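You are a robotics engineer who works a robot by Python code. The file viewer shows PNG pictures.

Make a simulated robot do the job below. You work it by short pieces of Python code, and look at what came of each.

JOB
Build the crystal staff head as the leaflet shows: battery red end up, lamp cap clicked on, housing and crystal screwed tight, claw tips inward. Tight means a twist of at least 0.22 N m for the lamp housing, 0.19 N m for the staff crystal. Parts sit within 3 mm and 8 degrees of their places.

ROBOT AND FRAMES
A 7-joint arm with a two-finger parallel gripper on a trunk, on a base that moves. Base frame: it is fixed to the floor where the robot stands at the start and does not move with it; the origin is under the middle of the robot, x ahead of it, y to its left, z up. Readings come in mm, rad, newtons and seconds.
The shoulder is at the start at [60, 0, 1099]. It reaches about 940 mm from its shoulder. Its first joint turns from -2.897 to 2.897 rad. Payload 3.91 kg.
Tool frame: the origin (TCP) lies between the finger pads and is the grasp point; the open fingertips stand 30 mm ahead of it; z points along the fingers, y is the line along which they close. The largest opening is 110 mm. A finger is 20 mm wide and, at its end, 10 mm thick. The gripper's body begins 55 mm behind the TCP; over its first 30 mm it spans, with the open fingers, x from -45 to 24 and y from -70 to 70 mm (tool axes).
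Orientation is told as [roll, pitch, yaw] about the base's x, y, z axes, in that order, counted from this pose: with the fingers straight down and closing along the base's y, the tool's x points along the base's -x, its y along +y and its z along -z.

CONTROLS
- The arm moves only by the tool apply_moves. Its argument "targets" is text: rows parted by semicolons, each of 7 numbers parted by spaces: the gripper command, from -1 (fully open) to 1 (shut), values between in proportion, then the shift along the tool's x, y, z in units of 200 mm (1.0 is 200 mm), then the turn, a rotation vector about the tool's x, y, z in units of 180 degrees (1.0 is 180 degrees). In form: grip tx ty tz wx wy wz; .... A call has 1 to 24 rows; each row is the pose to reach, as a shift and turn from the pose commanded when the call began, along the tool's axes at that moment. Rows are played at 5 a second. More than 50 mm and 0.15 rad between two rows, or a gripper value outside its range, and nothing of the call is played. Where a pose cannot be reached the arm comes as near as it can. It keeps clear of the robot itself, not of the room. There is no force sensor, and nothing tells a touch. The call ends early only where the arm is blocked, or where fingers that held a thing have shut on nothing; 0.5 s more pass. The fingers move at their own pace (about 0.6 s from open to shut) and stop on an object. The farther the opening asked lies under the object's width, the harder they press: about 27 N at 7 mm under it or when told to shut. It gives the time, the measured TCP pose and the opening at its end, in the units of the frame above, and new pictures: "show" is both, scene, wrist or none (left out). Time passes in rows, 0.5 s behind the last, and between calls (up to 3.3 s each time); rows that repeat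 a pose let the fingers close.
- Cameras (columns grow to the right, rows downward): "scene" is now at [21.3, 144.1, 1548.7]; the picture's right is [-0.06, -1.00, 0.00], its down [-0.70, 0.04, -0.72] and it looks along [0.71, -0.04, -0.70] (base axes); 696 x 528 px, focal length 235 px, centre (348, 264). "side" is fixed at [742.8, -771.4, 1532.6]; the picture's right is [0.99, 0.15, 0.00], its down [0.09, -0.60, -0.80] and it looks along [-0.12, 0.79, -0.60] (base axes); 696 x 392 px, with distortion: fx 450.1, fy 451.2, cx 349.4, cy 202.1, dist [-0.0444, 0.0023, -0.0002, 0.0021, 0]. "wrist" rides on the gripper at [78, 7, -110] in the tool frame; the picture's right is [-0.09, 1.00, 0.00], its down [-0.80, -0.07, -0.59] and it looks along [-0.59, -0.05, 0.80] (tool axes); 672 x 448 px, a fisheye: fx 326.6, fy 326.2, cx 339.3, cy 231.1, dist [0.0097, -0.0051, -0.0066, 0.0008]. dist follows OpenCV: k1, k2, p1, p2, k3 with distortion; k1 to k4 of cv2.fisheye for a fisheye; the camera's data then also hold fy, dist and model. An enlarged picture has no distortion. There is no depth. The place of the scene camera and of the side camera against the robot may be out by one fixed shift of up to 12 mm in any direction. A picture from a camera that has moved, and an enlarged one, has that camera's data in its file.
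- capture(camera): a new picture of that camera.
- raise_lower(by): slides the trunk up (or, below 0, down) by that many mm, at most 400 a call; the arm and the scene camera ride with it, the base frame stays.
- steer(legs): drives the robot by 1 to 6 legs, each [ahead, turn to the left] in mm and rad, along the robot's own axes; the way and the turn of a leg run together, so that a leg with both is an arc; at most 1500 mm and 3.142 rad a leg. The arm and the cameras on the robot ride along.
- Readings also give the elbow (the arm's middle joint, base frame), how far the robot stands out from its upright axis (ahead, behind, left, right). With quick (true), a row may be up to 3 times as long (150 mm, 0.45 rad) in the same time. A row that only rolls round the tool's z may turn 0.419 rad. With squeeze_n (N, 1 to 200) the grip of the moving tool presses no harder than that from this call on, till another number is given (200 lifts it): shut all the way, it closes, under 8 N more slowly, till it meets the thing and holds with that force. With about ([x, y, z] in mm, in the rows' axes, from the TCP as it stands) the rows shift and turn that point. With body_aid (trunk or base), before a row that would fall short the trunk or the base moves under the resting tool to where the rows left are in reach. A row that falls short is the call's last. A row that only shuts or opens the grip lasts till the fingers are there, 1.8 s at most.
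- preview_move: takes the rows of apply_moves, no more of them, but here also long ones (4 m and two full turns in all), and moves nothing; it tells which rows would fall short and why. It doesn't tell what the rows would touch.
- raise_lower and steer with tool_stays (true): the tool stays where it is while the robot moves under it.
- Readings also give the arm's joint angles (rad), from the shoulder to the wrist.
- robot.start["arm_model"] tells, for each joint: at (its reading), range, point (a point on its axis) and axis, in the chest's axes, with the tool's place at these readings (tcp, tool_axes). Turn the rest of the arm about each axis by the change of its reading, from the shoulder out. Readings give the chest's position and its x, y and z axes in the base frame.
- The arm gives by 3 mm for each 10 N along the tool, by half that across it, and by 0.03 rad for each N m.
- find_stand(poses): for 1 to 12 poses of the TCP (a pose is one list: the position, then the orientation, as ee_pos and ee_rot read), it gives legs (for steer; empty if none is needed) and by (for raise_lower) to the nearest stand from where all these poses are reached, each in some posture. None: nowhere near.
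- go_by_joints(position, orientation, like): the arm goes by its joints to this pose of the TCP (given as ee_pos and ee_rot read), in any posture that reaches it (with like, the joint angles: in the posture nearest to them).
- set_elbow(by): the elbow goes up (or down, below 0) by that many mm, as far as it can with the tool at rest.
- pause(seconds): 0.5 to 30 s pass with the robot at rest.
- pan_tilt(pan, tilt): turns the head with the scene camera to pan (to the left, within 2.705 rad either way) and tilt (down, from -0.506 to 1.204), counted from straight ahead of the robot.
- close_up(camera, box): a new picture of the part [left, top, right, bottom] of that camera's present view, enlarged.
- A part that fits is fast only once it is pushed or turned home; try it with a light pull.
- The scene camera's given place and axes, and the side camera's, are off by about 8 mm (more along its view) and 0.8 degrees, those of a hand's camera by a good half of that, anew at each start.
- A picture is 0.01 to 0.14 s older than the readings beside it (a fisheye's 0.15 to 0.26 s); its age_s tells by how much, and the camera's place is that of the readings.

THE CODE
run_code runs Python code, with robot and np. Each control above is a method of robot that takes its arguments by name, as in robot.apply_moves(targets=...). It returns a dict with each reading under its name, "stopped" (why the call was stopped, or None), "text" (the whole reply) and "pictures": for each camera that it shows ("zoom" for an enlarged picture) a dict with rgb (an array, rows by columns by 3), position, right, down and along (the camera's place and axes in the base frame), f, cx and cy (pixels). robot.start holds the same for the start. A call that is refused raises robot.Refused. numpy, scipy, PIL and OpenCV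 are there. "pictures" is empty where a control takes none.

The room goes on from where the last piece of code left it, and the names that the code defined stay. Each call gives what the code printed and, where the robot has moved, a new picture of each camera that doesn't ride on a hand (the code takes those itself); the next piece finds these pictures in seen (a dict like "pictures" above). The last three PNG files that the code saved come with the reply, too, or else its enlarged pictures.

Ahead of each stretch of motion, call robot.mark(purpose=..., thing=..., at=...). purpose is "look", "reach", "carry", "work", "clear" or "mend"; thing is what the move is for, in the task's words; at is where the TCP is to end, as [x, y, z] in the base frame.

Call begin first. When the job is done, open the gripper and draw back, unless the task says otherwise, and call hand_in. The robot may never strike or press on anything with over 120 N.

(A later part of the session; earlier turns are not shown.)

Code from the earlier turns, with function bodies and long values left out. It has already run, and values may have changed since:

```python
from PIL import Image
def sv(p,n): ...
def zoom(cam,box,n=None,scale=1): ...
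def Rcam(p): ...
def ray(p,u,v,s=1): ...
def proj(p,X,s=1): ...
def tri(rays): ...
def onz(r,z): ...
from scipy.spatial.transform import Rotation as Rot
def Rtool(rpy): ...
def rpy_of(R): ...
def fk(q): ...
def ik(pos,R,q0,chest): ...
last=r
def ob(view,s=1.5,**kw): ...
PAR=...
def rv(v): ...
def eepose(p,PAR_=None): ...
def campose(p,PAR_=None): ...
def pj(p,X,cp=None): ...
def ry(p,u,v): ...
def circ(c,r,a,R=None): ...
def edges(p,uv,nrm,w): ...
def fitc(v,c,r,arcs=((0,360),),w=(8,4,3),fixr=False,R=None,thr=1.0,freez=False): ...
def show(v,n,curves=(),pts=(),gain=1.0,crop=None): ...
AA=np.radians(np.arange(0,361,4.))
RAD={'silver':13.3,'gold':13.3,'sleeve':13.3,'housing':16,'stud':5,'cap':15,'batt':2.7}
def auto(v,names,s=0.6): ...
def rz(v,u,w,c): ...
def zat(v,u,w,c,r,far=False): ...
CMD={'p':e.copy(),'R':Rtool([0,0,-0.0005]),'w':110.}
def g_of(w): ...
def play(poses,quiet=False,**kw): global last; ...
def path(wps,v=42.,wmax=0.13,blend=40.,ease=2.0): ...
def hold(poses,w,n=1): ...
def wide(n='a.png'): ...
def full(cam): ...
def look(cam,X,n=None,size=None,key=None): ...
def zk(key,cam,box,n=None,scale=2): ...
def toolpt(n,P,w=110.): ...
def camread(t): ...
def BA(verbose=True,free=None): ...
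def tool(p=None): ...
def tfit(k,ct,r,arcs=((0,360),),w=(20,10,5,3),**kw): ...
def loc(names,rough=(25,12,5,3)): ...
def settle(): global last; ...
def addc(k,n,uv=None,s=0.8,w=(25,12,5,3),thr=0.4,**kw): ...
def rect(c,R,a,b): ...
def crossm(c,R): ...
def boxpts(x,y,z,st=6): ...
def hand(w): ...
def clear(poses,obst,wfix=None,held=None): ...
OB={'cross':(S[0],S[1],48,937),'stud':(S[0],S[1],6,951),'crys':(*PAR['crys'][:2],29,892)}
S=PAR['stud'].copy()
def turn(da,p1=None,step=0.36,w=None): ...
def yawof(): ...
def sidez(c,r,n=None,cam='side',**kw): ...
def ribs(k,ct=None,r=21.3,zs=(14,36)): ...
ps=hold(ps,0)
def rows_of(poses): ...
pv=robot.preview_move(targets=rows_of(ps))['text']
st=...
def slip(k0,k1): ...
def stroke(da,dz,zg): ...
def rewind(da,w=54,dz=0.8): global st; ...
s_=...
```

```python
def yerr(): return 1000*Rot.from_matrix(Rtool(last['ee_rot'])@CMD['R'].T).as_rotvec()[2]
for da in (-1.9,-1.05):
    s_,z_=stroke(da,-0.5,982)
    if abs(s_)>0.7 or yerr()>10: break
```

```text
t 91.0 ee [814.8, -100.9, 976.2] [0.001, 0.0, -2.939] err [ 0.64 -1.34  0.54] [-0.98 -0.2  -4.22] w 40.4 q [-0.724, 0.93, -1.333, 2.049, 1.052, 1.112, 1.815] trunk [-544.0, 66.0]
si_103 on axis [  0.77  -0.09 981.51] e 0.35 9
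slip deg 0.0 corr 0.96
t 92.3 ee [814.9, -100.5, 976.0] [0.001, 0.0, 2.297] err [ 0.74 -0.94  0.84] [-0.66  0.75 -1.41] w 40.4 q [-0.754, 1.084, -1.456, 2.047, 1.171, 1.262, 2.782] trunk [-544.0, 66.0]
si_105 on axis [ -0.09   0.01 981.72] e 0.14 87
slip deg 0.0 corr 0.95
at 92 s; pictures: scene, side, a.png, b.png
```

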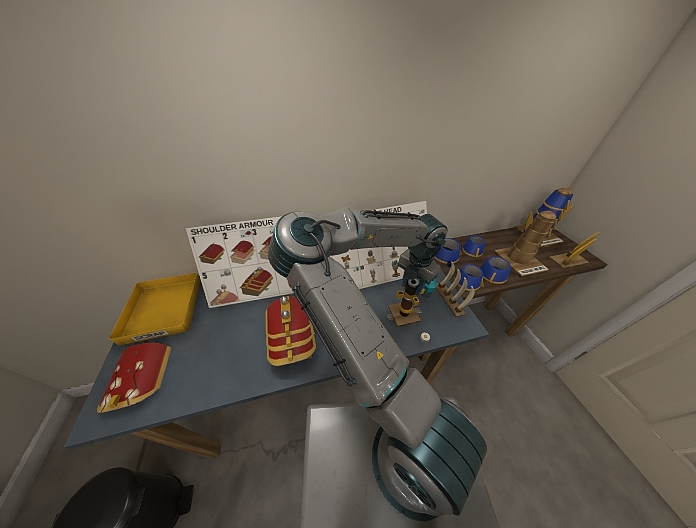

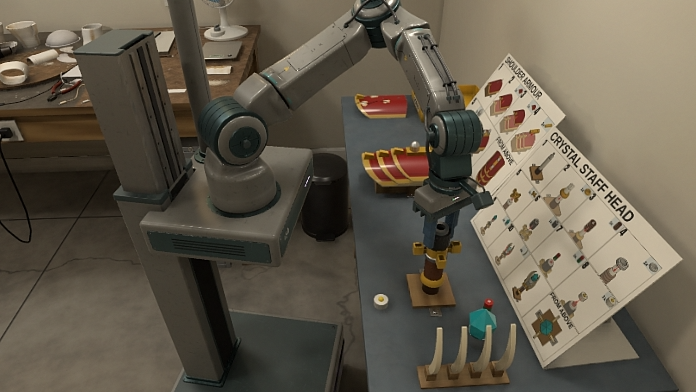

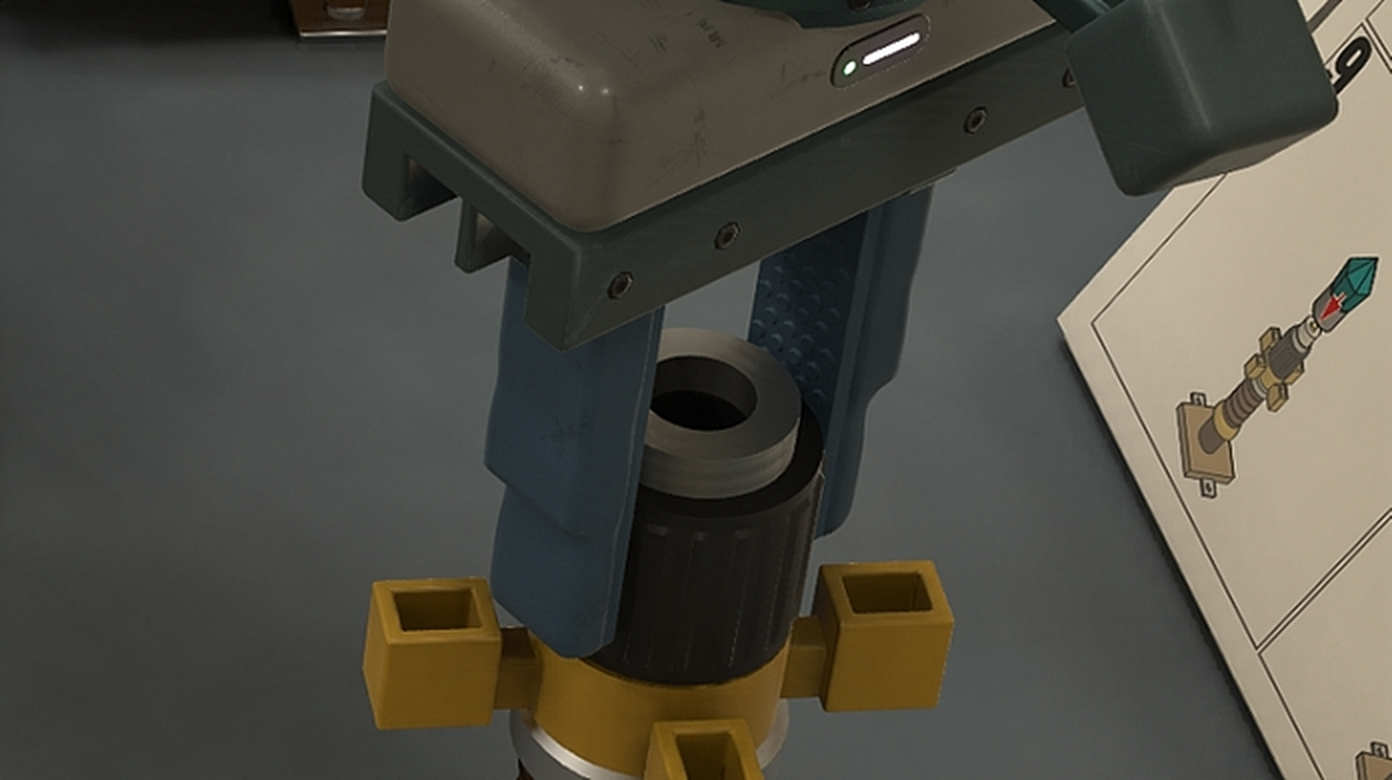

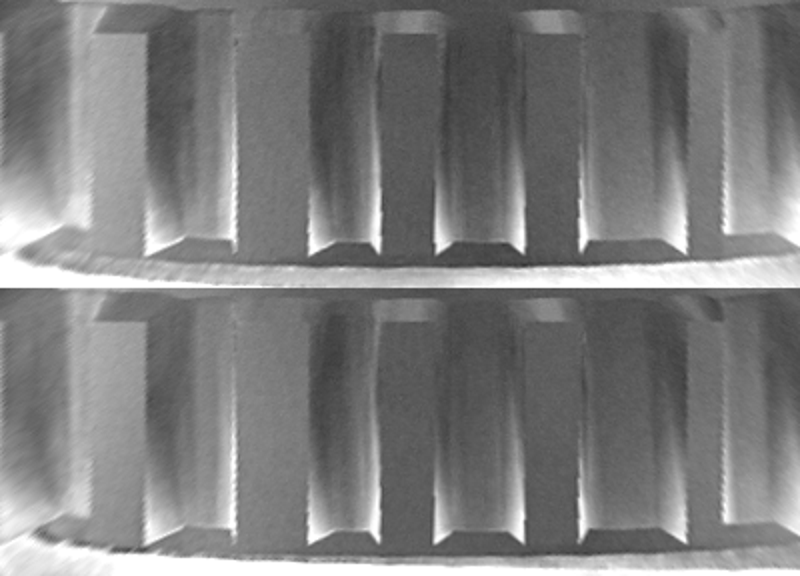

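```python
rewind(4.9,dz=1.0)
for da in (-0.55,-0.25,-0.25,-0.25):
    s_,z_=stroke(da,-0.3,981.6)
    if abs(s_)>0.7 or yerr()>9: break
```

```text
t 96.6 ee [815.1, -101.0, 975.9] [-0.002, 0.002, 0.914] err [ 0.94 -1.44 -0.26] [-2.8  -0.36 -1.22] w 40.4 q [-0.215, 0.469, -0.536, 2.049, 0.358, 0.709, -1.464] trunk [-544.0, 66.0]
rib0 at given depth [ 0.17  0.02 -6.36] r 9.089 by size [ 0.08  0.01 -6.24] err 0.19 120
t 97.6 ee [815.0, -100.9, 975.8] [-0.003, 0.003, 0.361] err [ 0.84 -1.34 -0.06] [-3.87  1.74 -4.22] w 40.4 q [-0.325, 0.508, -0.675, 2.049, 0.464, 0.737, -1.004] trunk [-544.0, 66.0]
si_108 on axis [ -0.13   0.02 981.57] e 0.13 38
slip deg 0.0 corr 0.97
t 98.3 ee [815.0, -100.8, 975.7] [-0.005, 0.002, 0.113] err [ 0.84 -1.24  0.14] [-5.2   1.42 -2.22] w 40.4 q [-0.365, 0.525, -0.728, 2.047, 0.506, 0.75, -0.791] trunk [-544.0, 66.0]
si_110 on axis [  5.01  -0.62 982.9 ] e 0.72 24
slip deg 0.0 corr 0.97
t 99.0 ee [814.2, -100.2, 974.6] [-0.002, 0.004, -0.126] err [ 0.04 -0.64 -0.66] [-1.46  4.23  8.78] w 40.5 q [-0.4, 0.545, -0.777, 2.047, 0.546, 0.768, -0.59] trunk [-544.0, 66.0]
si_112 on axis [  0.6   -0.07 982.76] e 1.07 32
slip deg -3.25 corr 0.56
at 99 s; pictures: scene, side, a.png, b.png
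```

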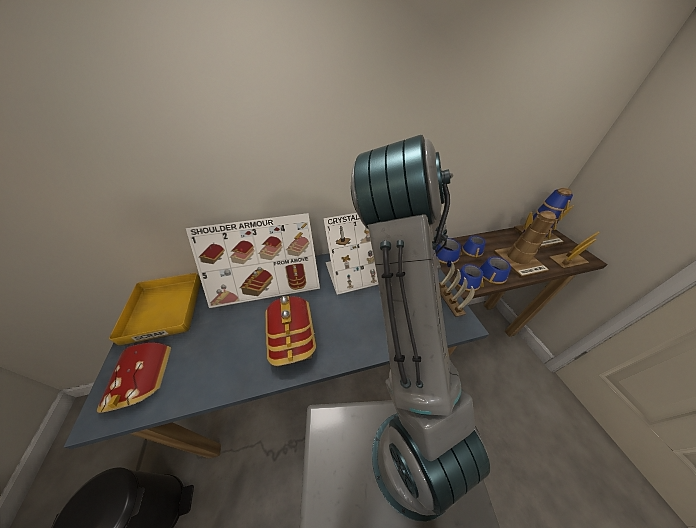

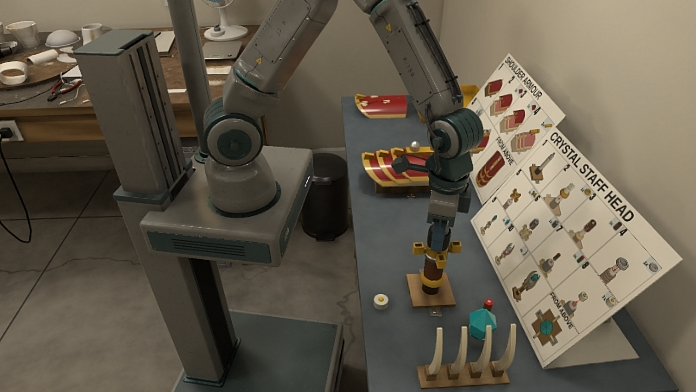

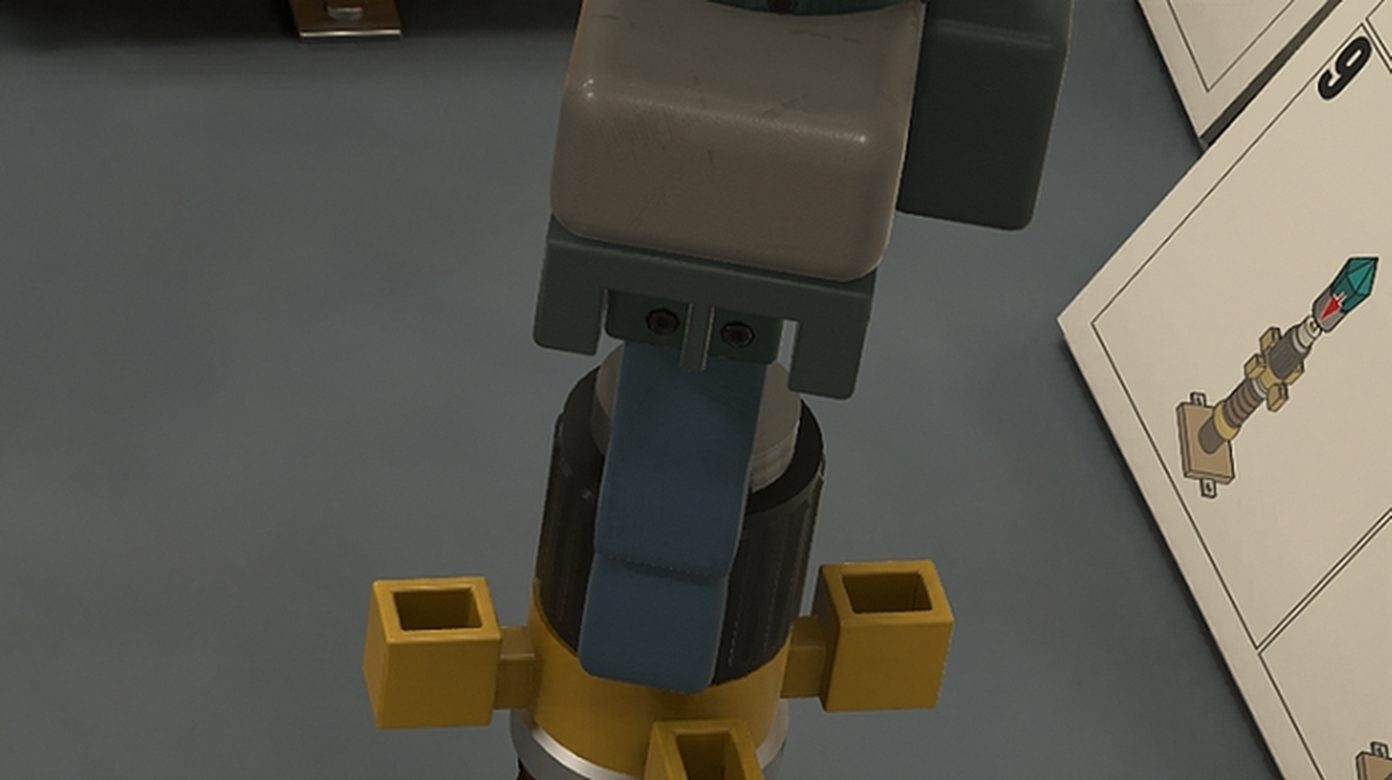

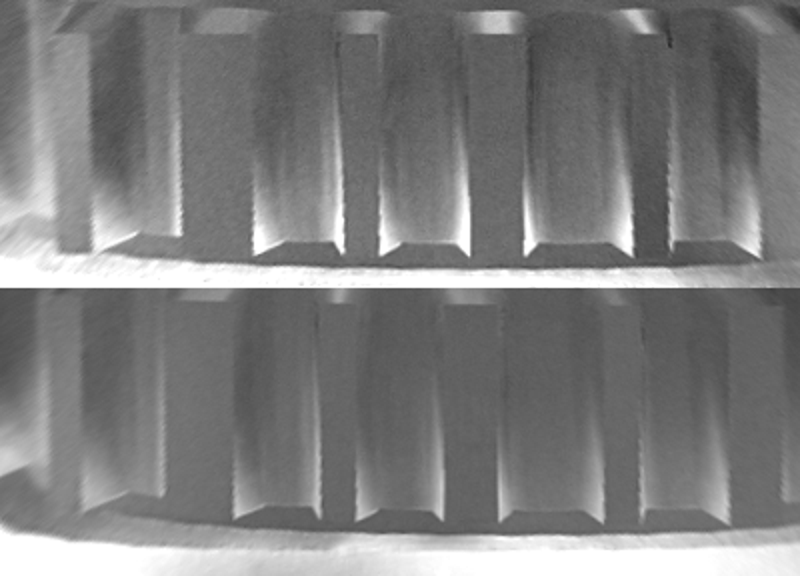

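```python
settle(); look('wrist',tool()[0]-[0,0,20],size=150,key='rib2'); slip('rib0','rib2'); print(yerr())
play(turn(-0.15,step=0.09)); settle(); print(yerr())
look('wrist',tool()[0]-[0,0,20],size=150,key='rib1'); slip('rib2','rib1'); tfit('rib1',[0,0,-6.5],9.1,thr=.3)
Image.fromarray(np.vstack([ribs(k) for k in ['rib0','rib2','rib1']])).resize((800,864)).save('b.png')
e,Re=loc(['batt','cap']); wide('a.png');
```

```text
settled 99.5 [814.2, -100.3, 974.6] [-0.001, 0.004, -0.129] 40.5 err [ 0.04 -0.74 -0.66]
slip deg -5.0 corr 0.63
5.7799525839258035
t 100.4 ee [815.4, -99.8, 976.0] [0.001, 0.002, -0.274] err [ 1.24 -0.24  0.74] [ 1.51  1.65 10.78] w 40.1 q [-0.431, 0.564, -0.822, 2.046, 0.588, 0.784, -0.475] trunk [-544.0, 66.0]
settled 100.9 [815.4, -99.9, 976.0] [-0.001, 0.002, -0.28] 40.1 err [ 1.24 -0.34  0.74]
4.778958778560878
slip deg -9.0 corr 0.59
rib1 at given depth [ 0.27  0.06 -6.5 ] r 9.110 by size [ 0.35  0.07 -6.61] err 0.15 120
wr_116 batt [ 0.35 -0.73  0.  ] r 0.804 e 0.47 90 False
wr_117 cap [-0.33 -0.03  0.  ] r 14.565 e 0.23 120 True
cost 85.1 658 6
cost 85.1 658 6
('ee', 100.9) [ 0.08  0.04 -0.59 -0.3  -0.65  1.51] +- [0.2  0.27 0.62 1.04 1.03 1.24]
ee [815.48 -99.86 975.41] minus cmd [ 1.32 -0.29  0.15] rot err [-0.7   1.55  6.29]
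at 101 s; pictures: scene, side, b.png, a.png
```

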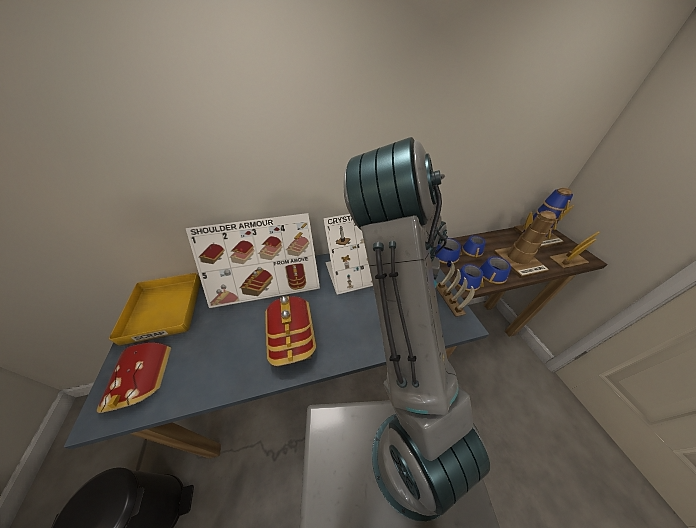

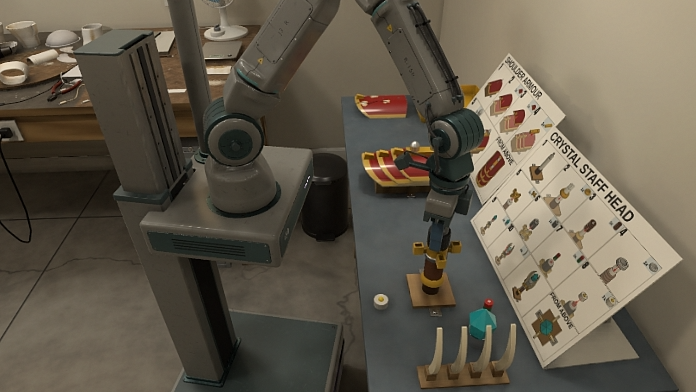

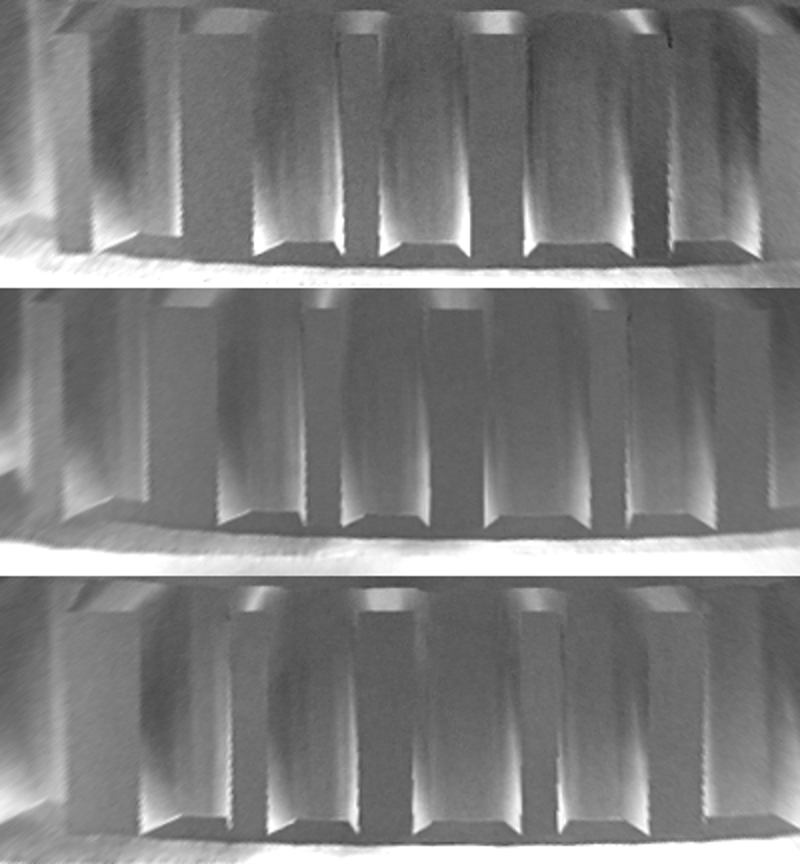

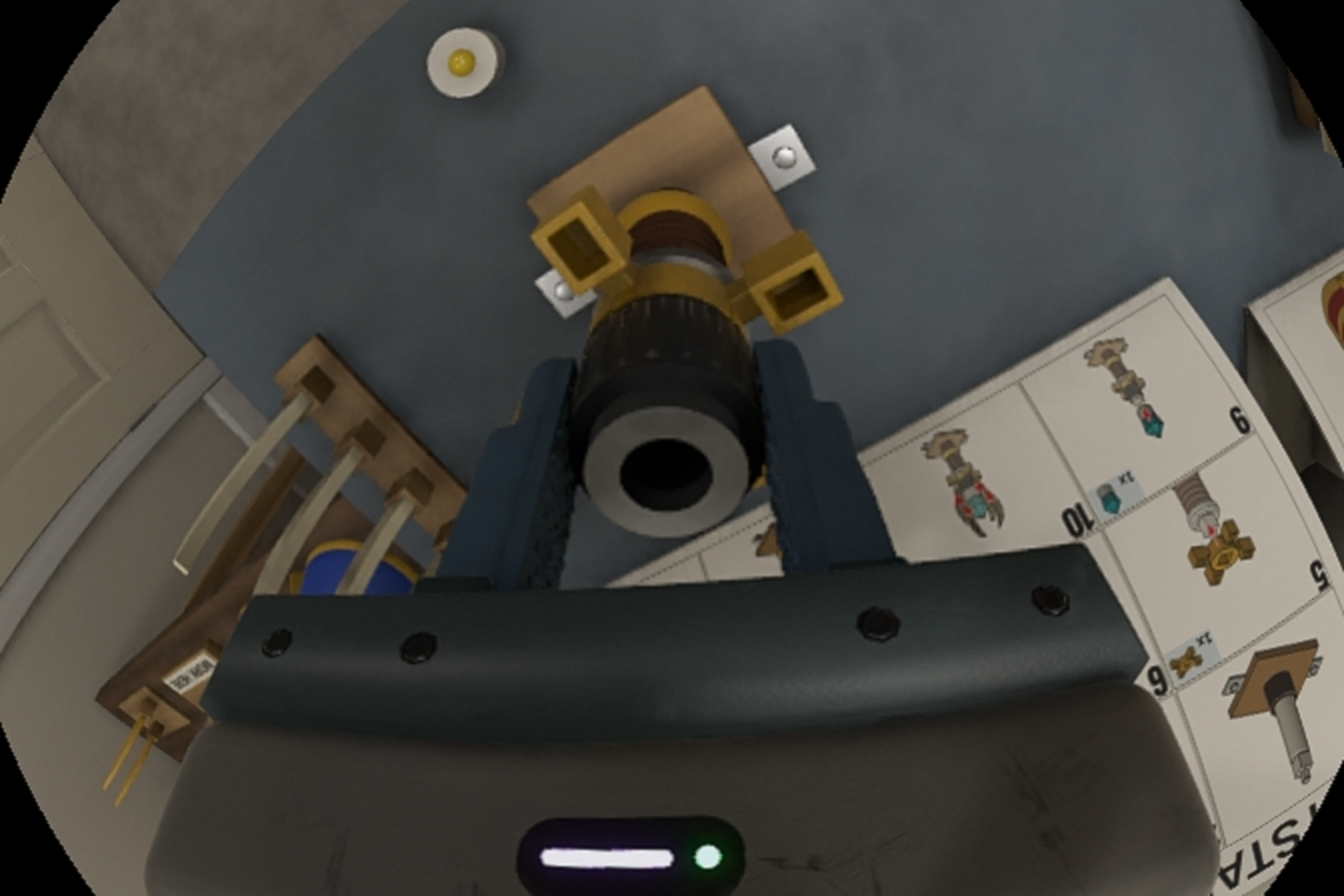

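```python
OB['stud']=(S[0],S[1],22,982); V=PAR['batt'].copy(); print(V)
def clear1(p,yaw,w,obst):
    sv_=dict(CMD); CMD.update(p=np.array(p,float)+[0,0,100],R=Rtool([0,0,yaw]),w=w); print('yaw',yaw,end=' '); b=clear([(np.array(p,float),Rtool([0,0,yaw]),w)],obst); CMD.update(sv_); return b
for y in (-1.4,-1.1,0.6,0.8,1.0,1.2): clear1([V[0],V[1],853],y,34,OB)
```

```text
[ 929.57 -139.56  833.84]
yaw -1.4 1 rows; clearances {'cross': 11.7, 'stud': 37.8, 'crys': 20.8, 'claw1': 125.9, 'claw2': 102.5, 'claw3': 89.2, 'claw4': 86.0, 'leaflet': 37.0}
yaw -1.1 1 rows; clearances {'cross': 18.1, 'stud': 35.4, 'crys': 16.0, 'claw1': 127.5, 'claw2': 101.0, 'claw3': 81.6, 'claw4': 76.5, 'leaflet': 35.7}
yaw 0.6 1 rows; clearances {'cross': 14.4, 'stud': 36.8, 'crys': 17.2, 'claw1': 85.3, 'claw2': 72.4, 'claw3': 76.2, 'claw4': 71.7, 'leaflet': 44.0}
yaw 0.8 1 rows; clearances {'cross': 11.0, 'stud': 37.2, 'crys': 21.5, 'claw1': 79.3, 'claw2': 58.7, 'claw3': 56.1, 'claw4': 70.0, 'leaflet': 40.5}
yaw 1.0 1 rows; clearances {'cross': 12.6, 'stud': 38.8, 'crys': 25.3, 'claw1': 80.7, 'claw2': 53.7, 'claw3': 40.3, 'claw4': 52.2, 'leaflet': 37.9}
yaw 1.2 1 rows; clearances {'cross': 15.9, 'stud': 42.0, 'crys': 27.0, 'claw1': 76.9, 'claw2': 55.2, 'claw3': 33.9, 'claw4': 33.7, 'leaflet': 36.2}
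at 101 s; pictures: none, as the robot has not moved
```

```python
p0=CMD['p'].copy()
robot.mark(purpose="clear",thing="lamp housing",at=list(p0))
play(hold([],58))
ps=path([([p0[0],p0[1],1045],-0.05,58),([V[0],V[1],1035],0.5,36),([V[0],V[1],975],0.6,34),([V[0],V[1],880],)],blend=[22,40,1]); b=clear(ps,OB)
assert min(b.values())>4
robot.mark(purpose="reach",thing="battery",at=[V[0],V[1],853])
play(ps); settle(); e,Re=loc(['batt']); print(V-e); wide('a.png')
k=look('side',[*S[:2],965],'b.png'); print(k,fitc(k,[*S[:2],981.5],9.1,w=(6,3)),fitc(k,[*S[:2],981.5],16.05,w=(6,3)))
print(look('wrist',V,'c.png',size=150))
```

```text
t 101.4 ee [815.4, -99.7, 975.5] [0.001, 0.002, -0.287] err [ 1.24 -0.14  0.24] [ 1.52  1.64 -2.22] w 58.0 q [-0.435, 0.565, -0.826, 2.046, 0.59, 0.784, -0.464] trunk [-544.0, 66.0]
12 rows; clearances {'cross': 13.0, 'stud': 7.0, 'crys': 21.5, 'claw1': 88.6, 'claw2': 76.3, 'claw3': 79.9, 'claw4': 71.7, 'leaflet': 56.6}
t 104.2 ee [930.1, -139.3, 879.1] [-0.001, 0.001, 0.597] err [ 0.53  0.26 -0.9 ] [-1.39  0.26 -3.  ] w 34.0 q [-0.096, 0.894, -0.508, 1.621, 0.567, 0.78, -1.267] trunk [-544.0, 66.0]
settled 104.7 [930.1, -139.3, 879.4] [-0.001, 0.001, 0.597] 34.0 err [ 0.53  0.26 -0.6 ]
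wr_118 batt [0.71 0.24 0.  ] r 3.009 e 0.27 120 True
cost 86.4 672 6
cost 86.4 672 6
('ee', 104.7) [-0.71 -0.26  0.01  0.39  0.1   0.22] +- [0.25 0.14 0.54 1.08 1.06 1.06]
ee [ 929.39 -139.56  879.41] minus cmd [-0.18 -0.   -0.59] rot err [-1.    0.36 -2.78]
[  0.18   0.   -45.57]
si_119 (array([815.29, -99.91, 981.5 ]), np.float64(9.119545550586164), 0.13272289538048843, 120) (array([815.29, -99.93, 981.5 ]), np.float64(16.019239168965196), 0.155224892788505, 120)
wr_120
at 105 s; pictures: scene, side, a.png, b.png, c.png
```

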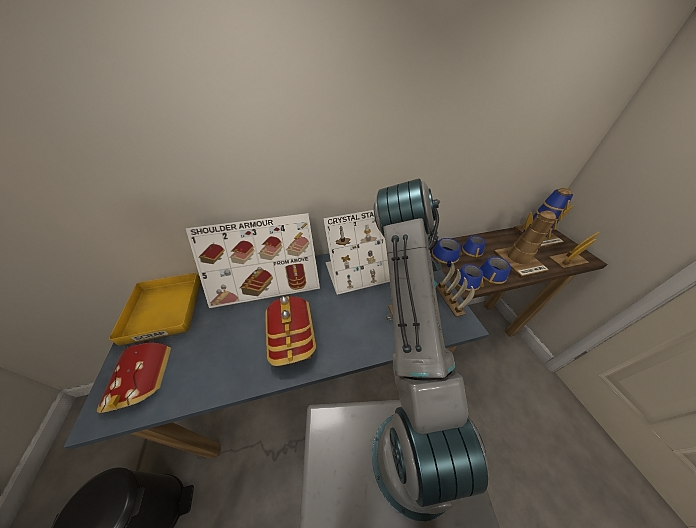

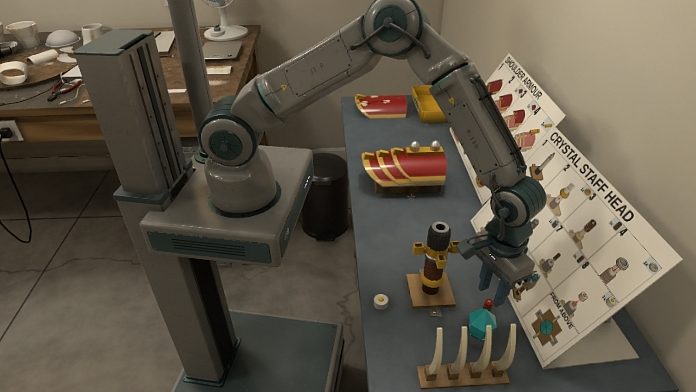

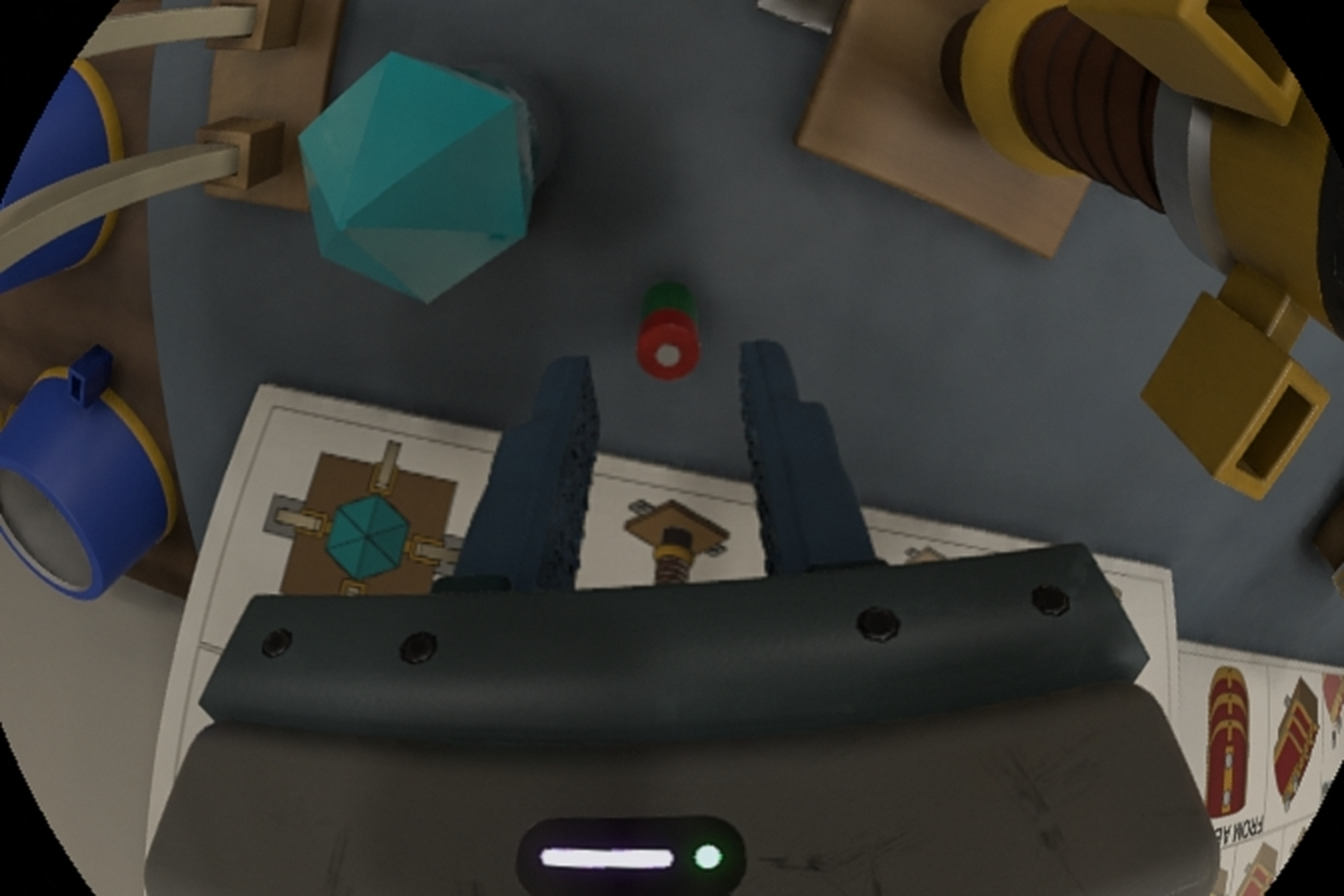

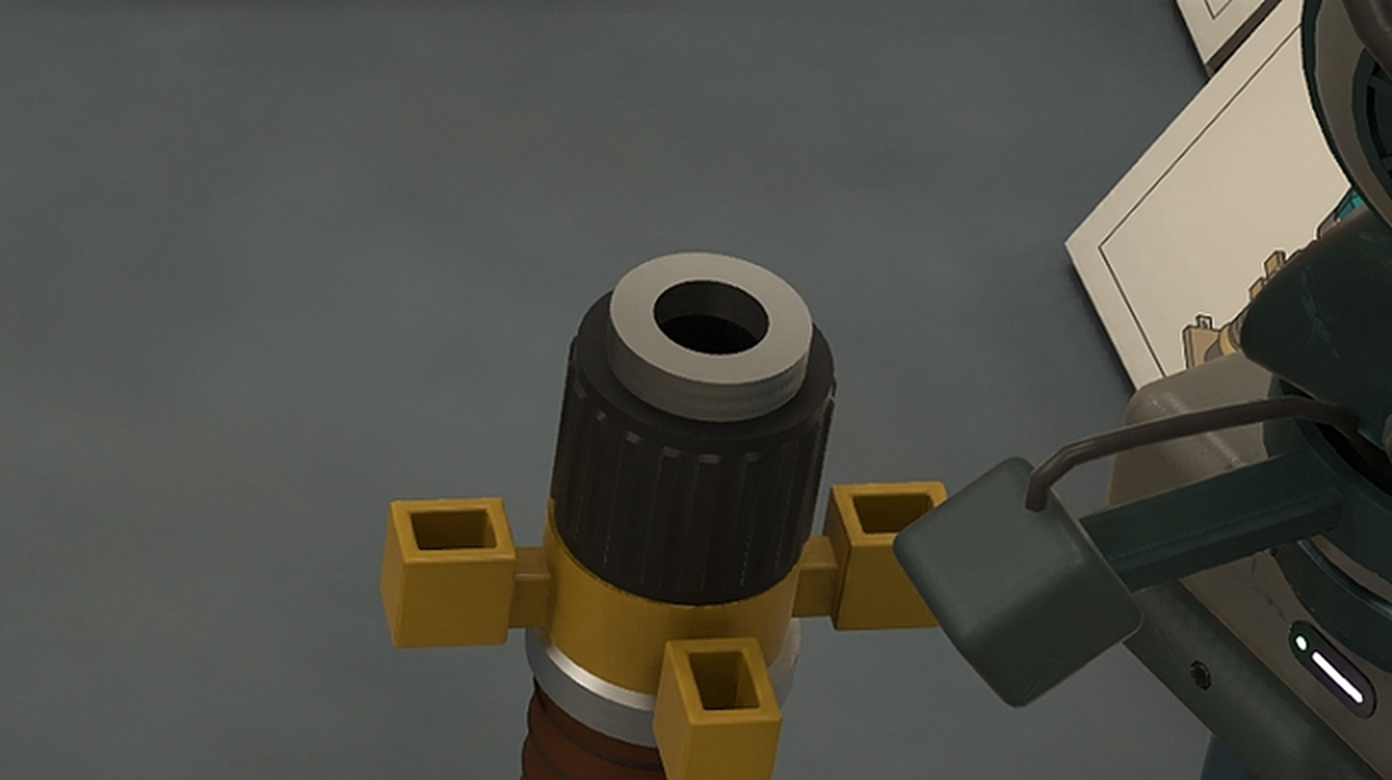

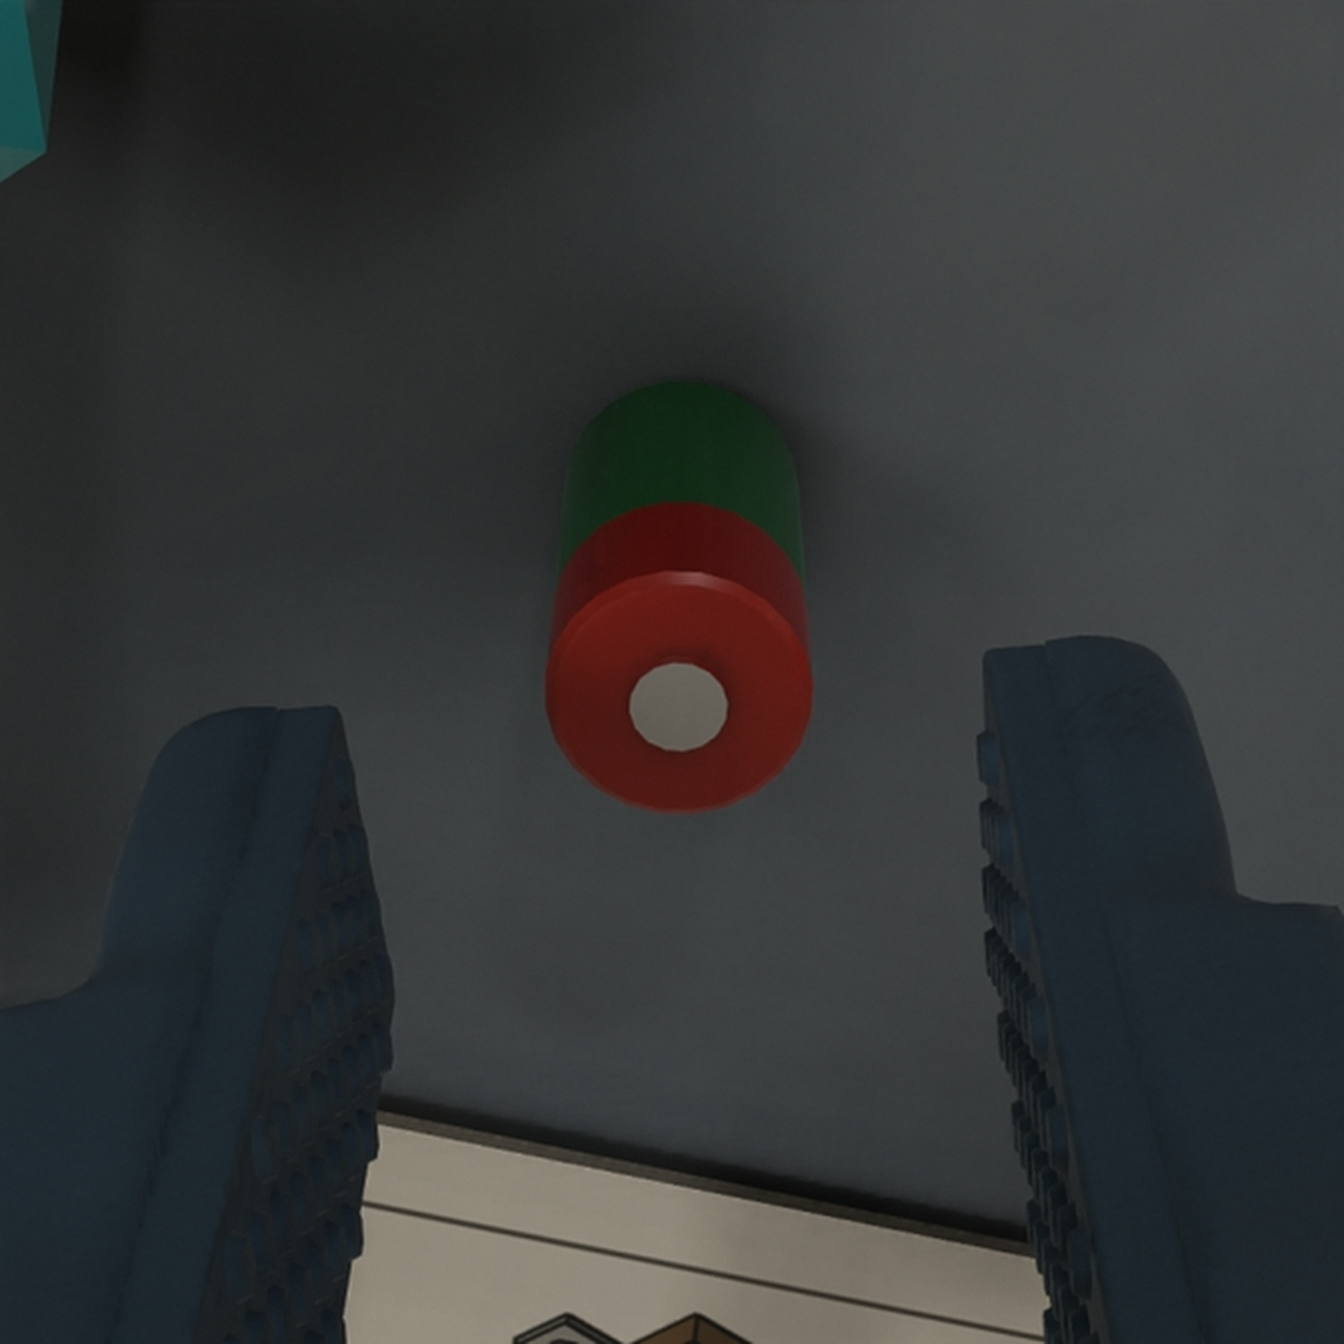

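```python
kc=look('wrist',PAR['crys']-[0,0,28],'c.png',size=170); print(kc)
print(fitc('wr_120',V-[0,0,1.5],8.4,arcs=((-60,130),),w=(8,4,3),fixr=True,freez=True),fitc('wr_120',V-[0,0,12],8.4,arcs=((160,270),),w=(15,6,3),fixr=True,freez=True),fitc('wr_120',V-[0,0,34],8.4,arcs=((160,270),),w=(10,4,3),fixr=True,freez=True,thr=.3))
PAR['htop']=np.array([*S[:2],981.45]); RAD['htop']=16.02; addc('si_119','htop',w=(5,3))
play(hold(path([([CMD['p'][0]+0.2,CMD['p'][1],853.2],None,26)],v=16),0))
k=look('wrist',V,size=130); st=tfit(k,[0,0,19],3.03,thr=.3,w=(25,10,5,3))
assert 13<last['gripper_width']<18
Rg=Rtool([0,0,0.7]); tg=np.array([S[0]-0.7,S[1],0])
zt=981.5+19+34.3+5
ps=path([([CMD['p'][0],CMD['p'][1],1068],),(tg+[0,0,1070],0.7),(tg+[0,0,zt],)],blend=[55,16])
HELD=circ([0,0,0],8.5,AA)+[0,0,54]
b=clear(ps,OB,wfix=17,held=HELD); assert min(b.values())>3
robot.mark(purpose="carry",thing="battery",at=[tg[0],tg[1],1013])
play(ps); settle(); print(look('wrist',PAR['htop']+[0,0,12],'a.png',size=150),look('side',PAR['htop']+[0,0,10],'b.png'))
```

```text
wr_121
(array([ 929.57, -139.56,  832.15]), 8.4, 0.4187703345033586, 64) (array([ 929.57, -139.56,  822.09]), 8.4, 0.2599376032849269, 37) (array([ 929.57, -139.56,  801.26]), 8.4, 0.4581521913510944, 37)
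si_119 htop [-0.03 -0.04  0.  ] r 16.021 e 0.16 120 True
t 106.5 ee [929.9, -140.1, 852.0] [0.0, 0.003, 0.595] err [ 0.13 -0.54 -1.2 ] [-1.69  2.48 -5.  ] w 15.0 q [-0.077, 0.942, -0.478, 1.607, 0.583, 0.74, -1.274] trunk [-544.0, 66.0]
wr_122 at given depth [ 0.39 -0.03 19.  ] r 3.040 by size [ 0.66  0.01 18.57] err 0.31 120
10 rows; clearances {'cross': 14.6, 'stud': 3.8, 'crys': 22.6, 'claw1': 85.4, 'claw2': 72.5, 'claw3': 76.2, 'claw4': 71.7, 'leaflet': 49.0}
t 108.8 ee [816.1, -99.7, 1039.0] [0.002, 0.001, 0.693] err [ 1.48  0.13 -0.8 ] [ 0.89  2.05 -7.  ] w 15.0 q [-0.318, 0.377, -0.658, 1.986, 0.293, 0.876, -1.192] trunk [-544.0, 66.0]
settled 109.3 [815.9, -99.4, 1039.0] [0.002, 0.001, 0.695] 15.0 err [ 1.28  0.43 -0.8 ]
wr_123 si_124
at 109 s; pictures: scene, side, c.png, a.png, b.png
```

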